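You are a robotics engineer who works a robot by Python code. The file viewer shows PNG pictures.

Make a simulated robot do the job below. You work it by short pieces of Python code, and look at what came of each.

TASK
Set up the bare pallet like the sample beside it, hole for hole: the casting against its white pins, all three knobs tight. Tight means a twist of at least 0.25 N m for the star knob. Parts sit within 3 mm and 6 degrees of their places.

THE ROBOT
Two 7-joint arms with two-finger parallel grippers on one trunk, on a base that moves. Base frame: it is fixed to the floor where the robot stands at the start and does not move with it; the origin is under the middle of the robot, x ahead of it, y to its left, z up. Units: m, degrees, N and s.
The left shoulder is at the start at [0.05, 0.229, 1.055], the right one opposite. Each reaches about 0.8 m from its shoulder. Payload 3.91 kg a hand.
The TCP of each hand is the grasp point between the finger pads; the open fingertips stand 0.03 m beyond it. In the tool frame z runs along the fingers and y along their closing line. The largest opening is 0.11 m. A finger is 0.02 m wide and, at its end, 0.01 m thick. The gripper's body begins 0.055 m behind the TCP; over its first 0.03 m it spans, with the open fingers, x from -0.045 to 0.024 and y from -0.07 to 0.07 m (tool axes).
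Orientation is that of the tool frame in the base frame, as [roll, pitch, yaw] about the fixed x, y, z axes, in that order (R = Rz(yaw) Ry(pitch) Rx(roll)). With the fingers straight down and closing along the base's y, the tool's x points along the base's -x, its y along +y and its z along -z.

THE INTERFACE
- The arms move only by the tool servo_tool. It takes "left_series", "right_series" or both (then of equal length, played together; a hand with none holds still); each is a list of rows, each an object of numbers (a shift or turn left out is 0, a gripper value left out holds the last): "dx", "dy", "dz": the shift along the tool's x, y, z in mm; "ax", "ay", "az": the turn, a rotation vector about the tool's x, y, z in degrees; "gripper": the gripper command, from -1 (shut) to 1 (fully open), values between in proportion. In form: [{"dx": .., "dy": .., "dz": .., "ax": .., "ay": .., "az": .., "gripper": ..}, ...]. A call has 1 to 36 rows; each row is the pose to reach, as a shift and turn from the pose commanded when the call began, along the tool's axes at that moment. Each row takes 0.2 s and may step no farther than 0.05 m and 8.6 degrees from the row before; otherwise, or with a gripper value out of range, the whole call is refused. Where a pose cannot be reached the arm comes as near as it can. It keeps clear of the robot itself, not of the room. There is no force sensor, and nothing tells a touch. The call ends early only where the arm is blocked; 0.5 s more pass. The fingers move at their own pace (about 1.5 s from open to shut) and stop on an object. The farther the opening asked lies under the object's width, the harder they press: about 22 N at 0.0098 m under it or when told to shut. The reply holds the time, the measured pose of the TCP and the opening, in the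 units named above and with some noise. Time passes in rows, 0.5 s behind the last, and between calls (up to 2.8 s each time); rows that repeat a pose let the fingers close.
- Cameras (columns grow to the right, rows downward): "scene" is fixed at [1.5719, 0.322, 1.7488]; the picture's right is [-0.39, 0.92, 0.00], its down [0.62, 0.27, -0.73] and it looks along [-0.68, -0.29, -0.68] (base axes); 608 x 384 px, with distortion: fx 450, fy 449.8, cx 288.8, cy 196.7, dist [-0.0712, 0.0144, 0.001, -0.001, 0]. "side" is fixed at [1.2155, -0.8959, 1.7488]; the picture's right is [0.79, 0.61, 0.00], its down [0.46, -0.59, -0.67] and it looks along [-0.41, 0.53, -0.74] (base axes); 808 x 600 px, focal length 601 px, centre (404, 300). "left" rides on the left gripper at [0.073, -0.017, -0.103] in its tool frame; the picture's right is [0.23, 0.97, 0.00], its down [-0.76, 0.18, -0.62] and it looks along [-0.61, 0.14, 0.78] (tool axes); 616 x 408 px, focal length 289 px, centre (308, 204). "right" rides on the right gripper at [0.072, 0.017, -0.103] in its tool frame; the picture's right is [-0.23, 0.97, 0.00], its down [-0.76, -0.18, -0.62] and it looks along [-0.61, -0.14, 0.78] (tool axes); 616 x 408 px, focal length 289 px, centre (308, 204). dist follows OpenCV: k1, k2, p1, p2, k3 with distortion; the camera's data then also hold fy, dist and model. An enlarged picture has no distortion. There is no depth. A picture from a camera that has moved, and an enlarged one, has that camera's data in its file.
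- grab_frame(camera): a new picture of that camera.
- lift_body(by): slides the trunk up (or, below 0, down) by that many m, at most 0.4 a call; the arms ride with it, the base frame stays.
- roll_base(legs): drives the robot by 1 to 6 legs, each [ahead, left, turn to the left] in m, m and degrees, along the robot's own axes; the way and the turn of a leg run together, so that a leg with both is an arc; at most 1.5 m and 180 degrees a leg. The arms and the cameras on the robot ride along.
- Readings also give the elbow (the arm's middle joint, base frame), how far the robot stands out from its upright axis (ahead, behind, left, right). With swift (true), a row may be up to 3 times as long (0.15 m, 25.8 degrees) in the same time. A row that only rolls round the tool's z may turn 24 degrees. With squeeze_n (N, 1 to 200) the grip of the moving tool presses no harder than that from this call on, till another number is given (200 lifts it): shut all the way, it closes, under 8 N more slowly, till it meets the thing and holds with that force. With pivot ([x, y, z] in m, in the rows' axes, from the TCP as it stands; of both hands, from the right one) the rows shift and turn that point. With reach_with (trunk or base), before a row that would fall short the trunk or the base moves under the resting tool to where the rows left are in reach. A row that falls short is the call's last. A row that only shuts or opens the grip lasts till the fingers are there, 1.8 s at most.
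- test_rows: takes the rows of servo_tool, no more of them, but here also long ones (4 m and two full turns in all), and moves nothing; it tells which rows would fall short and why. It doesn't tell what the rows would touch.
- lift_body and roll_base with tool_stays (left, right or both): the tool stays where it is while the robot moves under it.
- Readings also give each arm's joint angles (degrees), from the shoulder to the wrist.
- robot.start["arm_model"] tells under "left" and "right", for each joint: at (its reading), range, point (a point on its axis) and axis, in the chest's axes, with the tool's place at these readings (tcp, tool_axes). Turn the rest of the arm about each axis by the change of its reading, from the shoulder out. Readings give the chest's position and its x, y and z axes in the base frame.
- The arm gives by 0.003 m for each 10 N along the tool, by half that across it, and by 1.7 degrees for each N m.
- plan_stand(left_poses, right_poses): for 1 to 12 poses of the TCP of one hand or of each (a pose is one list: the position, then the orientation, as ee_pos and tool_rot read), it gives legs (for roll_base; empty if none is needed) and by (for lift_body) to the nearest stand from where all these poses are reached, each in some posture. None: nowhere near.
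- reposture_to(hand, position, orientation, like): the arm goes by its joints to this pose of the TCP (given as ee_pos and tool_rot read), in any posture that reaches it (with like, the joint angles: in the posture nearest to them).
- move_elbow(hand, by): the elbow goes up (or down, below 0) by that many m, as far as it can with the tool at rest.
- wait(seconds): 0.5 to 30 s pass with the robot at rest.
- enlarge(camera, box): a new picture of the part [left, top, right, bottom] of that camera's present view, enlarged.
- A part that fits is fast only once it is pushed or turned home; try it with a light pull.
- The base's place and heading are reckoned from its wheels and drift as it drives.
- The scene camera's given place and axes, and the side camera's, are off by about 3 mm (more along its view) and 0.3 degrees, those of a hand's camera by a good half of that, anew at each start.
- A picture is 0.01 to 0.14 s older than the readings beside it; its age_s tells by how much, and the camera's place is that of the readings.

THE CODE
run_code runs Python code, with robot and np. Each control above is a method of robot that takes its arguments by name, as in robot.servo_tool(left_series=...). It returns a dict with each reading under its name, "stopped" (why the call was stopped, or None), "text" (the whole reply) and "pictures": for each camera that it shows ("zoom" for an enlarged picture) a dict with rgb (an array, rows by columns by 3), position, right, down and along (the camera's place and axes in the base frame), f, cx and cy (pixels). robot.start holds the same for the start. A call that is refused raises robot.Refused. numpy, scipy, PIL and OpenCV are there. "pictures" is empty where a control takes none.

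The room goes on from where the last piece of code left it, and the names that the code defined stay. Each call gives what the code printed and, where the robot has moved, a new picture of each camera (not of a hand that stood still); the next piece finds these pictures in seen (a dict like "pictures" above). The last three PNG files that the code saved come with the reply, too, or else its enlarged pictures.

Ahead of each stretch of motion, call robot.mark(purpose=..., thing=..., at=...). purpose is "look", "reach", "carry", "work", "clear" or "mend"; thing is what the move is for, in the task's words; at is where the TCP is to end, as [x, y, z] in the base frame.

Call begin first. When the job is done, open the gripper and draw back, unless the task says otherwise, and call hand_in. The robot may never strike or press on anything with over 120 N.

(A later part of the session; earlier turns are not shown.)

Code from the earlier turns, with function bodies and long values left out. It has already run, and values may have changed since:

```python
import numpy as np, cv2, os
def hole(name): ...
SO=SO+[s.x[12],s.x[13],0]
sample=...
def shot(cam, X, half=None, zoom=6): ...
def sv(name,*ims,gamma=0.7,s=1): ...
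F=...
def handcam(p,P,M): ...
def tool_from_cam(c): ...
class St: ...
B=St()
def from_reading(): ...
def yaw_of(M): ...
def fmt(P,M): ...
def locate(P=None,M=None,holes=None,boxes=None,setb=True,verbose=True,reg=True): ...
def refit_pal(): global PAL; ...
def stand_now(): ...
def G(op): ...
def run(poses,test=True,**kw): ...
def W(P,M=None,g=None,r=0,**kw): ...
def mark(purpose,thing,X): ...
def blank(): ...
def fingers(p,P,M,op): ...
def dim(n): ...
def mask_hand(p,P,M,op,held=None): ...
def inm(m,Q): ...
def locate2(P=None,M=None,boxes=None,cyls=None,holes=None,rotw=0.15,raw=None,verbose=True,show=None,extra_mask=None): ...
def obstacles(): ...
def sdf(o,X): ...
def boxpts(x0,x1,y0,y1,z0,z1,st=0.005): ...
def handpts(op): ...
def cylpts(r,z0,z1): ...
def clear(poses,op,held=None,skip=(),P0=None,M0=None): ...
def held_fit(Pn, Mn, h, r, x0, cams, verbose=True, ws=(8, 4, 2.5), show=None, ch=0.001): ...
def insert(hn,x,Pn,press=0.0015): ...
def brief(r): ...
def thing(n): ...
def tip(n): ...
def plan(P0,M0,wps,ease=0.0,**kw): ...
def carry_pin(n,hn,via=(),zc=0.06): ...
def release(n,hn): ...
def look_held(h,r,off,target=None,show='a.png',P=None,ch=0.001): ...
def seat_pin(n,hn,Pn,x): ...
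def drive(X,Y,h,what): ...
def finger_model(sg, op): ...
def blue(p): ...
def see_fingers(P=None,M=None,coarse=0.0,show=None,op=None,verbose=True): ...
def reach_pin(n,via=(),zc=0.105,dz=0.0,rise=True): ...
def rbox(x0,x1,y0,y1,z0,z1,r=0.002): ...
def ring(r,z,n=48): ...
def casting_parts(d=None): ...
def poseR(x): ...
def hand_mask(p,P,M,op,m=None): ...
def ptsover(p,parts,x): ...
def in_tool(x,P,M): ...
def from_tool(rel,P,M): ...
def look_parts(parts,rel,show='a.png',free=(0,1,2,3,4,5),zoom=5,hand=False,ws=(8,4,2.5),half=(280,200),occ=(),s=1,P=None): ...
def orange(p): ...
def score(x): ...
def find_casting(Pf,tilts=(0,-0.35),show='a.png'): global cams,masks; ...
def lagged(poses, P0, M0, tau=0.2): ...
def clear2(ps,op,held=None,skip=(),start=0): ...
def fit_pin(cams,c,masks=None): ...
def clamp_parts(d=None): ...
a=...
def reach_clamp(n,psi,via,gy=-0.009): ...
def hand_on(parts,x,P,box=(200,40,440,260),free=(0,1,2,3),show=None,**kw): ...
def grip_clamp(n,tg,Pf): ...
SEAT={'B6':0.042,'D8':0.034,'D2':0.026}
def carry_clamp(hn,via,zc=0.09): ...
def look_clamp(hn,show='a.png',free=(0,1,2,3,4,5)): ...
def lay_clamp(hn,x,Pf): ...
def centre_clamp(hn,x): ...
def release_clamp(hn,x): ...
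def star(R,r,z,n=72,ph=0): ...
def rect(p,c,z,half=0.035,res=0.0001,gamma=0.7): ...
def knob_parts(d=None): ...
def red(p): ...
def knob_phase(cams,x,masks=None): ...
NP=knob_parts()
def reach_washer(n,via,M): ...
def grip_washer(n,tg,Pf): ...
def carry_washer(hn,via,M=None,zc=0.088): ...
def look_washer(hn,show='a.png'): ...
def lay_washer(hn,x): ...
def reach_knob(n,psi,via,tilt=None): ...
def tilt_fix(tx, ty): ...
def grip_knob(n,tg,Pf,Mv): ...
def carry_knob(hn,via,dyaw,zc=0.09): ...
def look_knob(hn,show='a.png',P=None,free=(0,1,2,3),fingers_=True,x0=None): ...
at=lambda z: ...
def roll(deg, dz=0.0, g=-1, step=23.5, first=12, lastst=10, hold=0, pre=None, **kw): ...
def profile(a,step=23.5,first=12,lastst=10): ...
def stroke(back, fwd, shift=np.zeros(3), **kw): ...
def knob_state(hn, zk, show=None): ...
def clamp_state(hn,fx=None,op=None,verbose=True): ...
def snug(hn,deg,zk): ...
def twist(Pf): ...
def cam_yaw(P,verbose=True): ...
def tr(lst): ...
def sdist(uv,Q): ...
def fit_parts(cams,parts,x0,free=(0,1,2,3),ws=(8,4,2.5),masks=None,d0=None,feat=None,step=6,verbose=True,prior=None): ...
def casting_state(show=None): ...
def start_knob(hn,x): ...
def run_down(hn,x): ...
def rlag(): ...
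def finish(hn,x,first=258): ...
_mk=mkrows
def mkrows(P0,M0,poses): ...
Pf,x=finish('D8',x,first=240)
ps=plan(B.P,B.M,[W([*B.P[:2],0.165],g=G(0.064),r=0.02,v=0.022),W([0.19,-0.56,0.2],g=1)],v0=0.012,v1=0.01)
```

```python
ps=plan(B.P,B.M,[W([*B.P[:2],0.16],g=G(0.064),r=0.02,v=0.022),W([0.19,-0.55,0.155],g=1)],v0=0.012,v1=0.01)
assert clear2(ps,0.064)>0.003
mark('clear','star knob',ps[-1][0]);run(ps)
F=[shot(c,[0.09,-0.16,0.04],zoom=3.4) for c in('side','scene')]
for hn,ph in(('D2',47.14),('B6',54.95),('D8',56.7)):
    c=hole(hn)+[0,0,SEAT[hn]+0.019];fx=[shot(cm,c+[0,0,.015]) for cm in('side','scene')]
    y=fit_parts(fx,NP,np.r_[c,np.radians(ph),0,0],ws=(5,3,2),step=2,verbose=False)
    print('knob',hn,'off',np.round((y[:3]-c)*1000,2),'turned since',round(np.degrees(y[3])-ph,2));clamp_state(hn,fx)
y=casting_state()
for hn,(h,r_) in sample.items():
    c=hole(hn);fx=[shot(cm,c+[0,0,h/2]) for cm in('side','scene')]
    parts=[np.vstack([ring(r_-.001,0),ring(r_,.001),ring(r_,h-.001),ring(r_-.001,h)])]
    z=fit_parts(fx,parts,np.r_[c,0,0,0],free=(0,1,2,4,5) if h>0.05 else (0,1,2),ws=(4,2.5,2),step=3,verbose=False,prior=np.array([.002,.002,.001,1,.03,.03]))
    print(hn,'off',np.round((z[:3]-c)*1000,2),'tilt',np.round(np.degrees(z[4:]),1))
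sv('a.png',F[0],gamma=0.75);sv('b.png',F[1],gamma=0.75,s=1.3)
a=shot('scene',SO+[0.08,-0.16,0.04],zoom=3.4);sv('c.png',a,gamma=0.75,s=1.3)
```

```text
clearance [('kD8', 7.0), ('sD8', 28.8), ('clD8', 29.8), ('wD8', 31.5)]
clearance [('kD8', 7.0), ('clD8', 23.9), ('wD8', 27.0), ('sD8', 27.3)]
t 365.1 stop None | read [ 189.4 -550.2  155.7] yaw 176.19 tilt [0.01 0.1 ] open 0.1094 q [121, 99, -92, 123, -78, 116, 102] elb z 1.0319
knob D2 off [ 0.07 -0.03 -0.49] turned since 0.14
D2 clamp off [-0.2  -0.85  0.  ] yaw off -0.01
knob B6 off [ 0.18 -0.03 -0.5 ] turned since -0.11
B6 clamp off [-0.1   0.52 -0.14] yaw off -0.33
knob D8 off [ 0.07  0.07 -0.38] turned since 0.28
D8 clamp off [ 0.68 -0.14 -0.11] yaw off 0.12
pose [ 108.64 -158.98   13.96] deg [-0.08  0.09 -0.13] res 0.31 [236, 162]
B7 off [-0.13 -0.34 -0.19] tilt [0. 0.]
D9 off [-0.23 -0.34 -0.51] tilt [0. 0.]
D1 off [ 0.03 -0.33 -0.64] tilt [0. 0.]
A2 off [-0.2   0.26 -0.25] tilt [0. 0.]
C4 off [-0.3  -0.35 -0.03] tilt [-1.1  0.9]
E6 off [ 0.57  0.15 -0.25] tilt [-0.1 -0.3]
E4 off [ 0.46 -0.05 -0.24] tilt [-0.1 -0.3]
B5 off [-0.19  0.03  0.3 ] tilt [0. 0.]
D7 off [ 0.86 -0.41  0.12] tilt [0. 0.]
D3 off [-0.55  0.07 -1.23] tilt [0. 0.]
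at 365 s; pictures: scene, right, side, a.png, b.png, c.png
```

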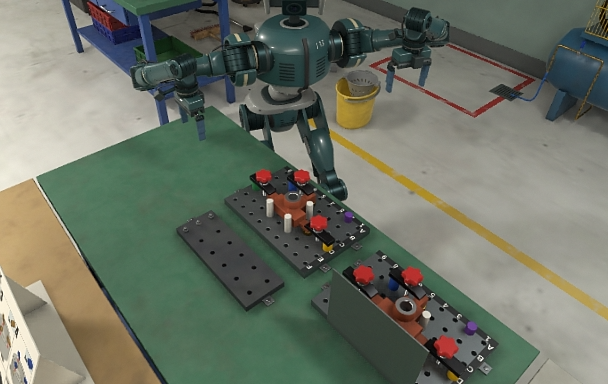

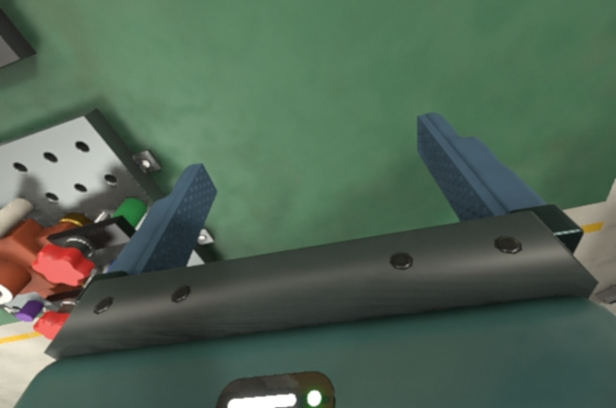

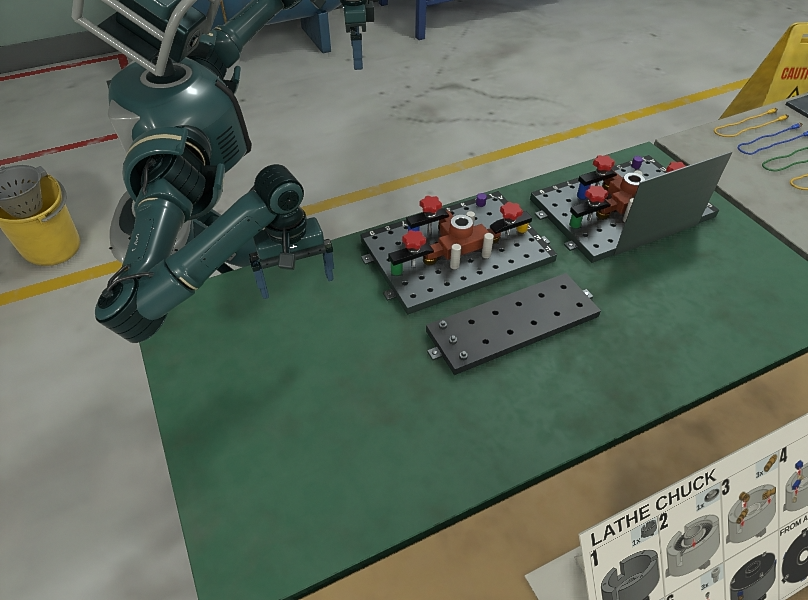

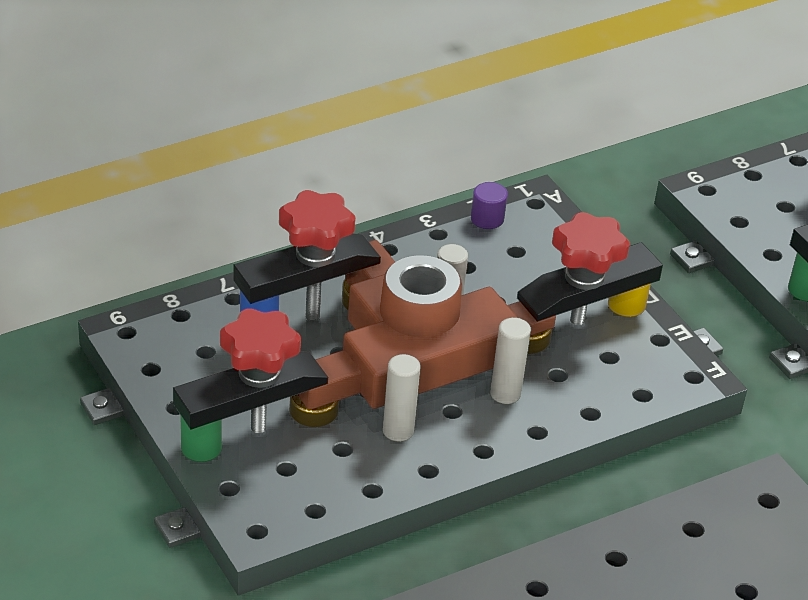

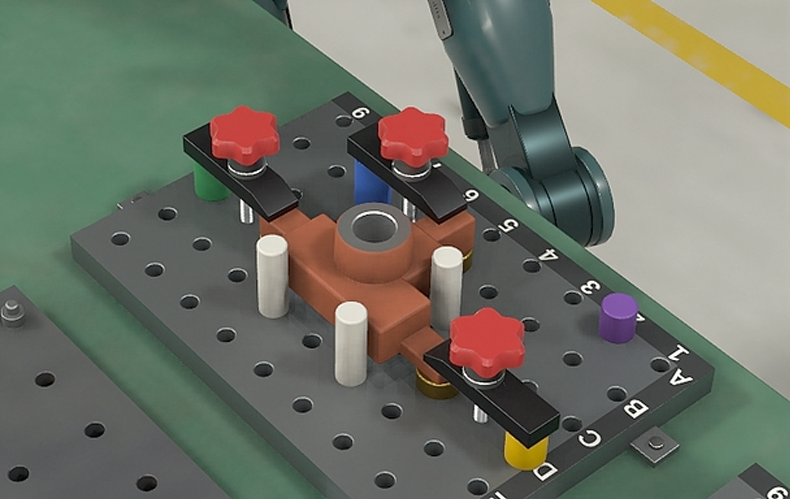

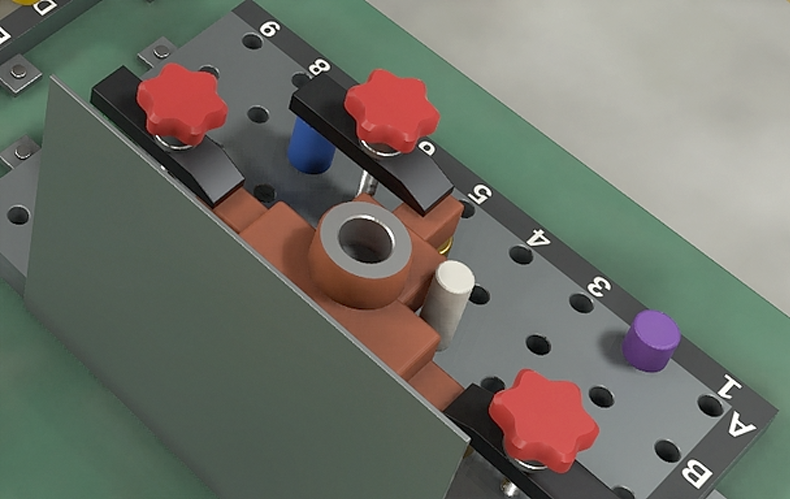

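Request:
hand_in()

```text
Handed in.
```

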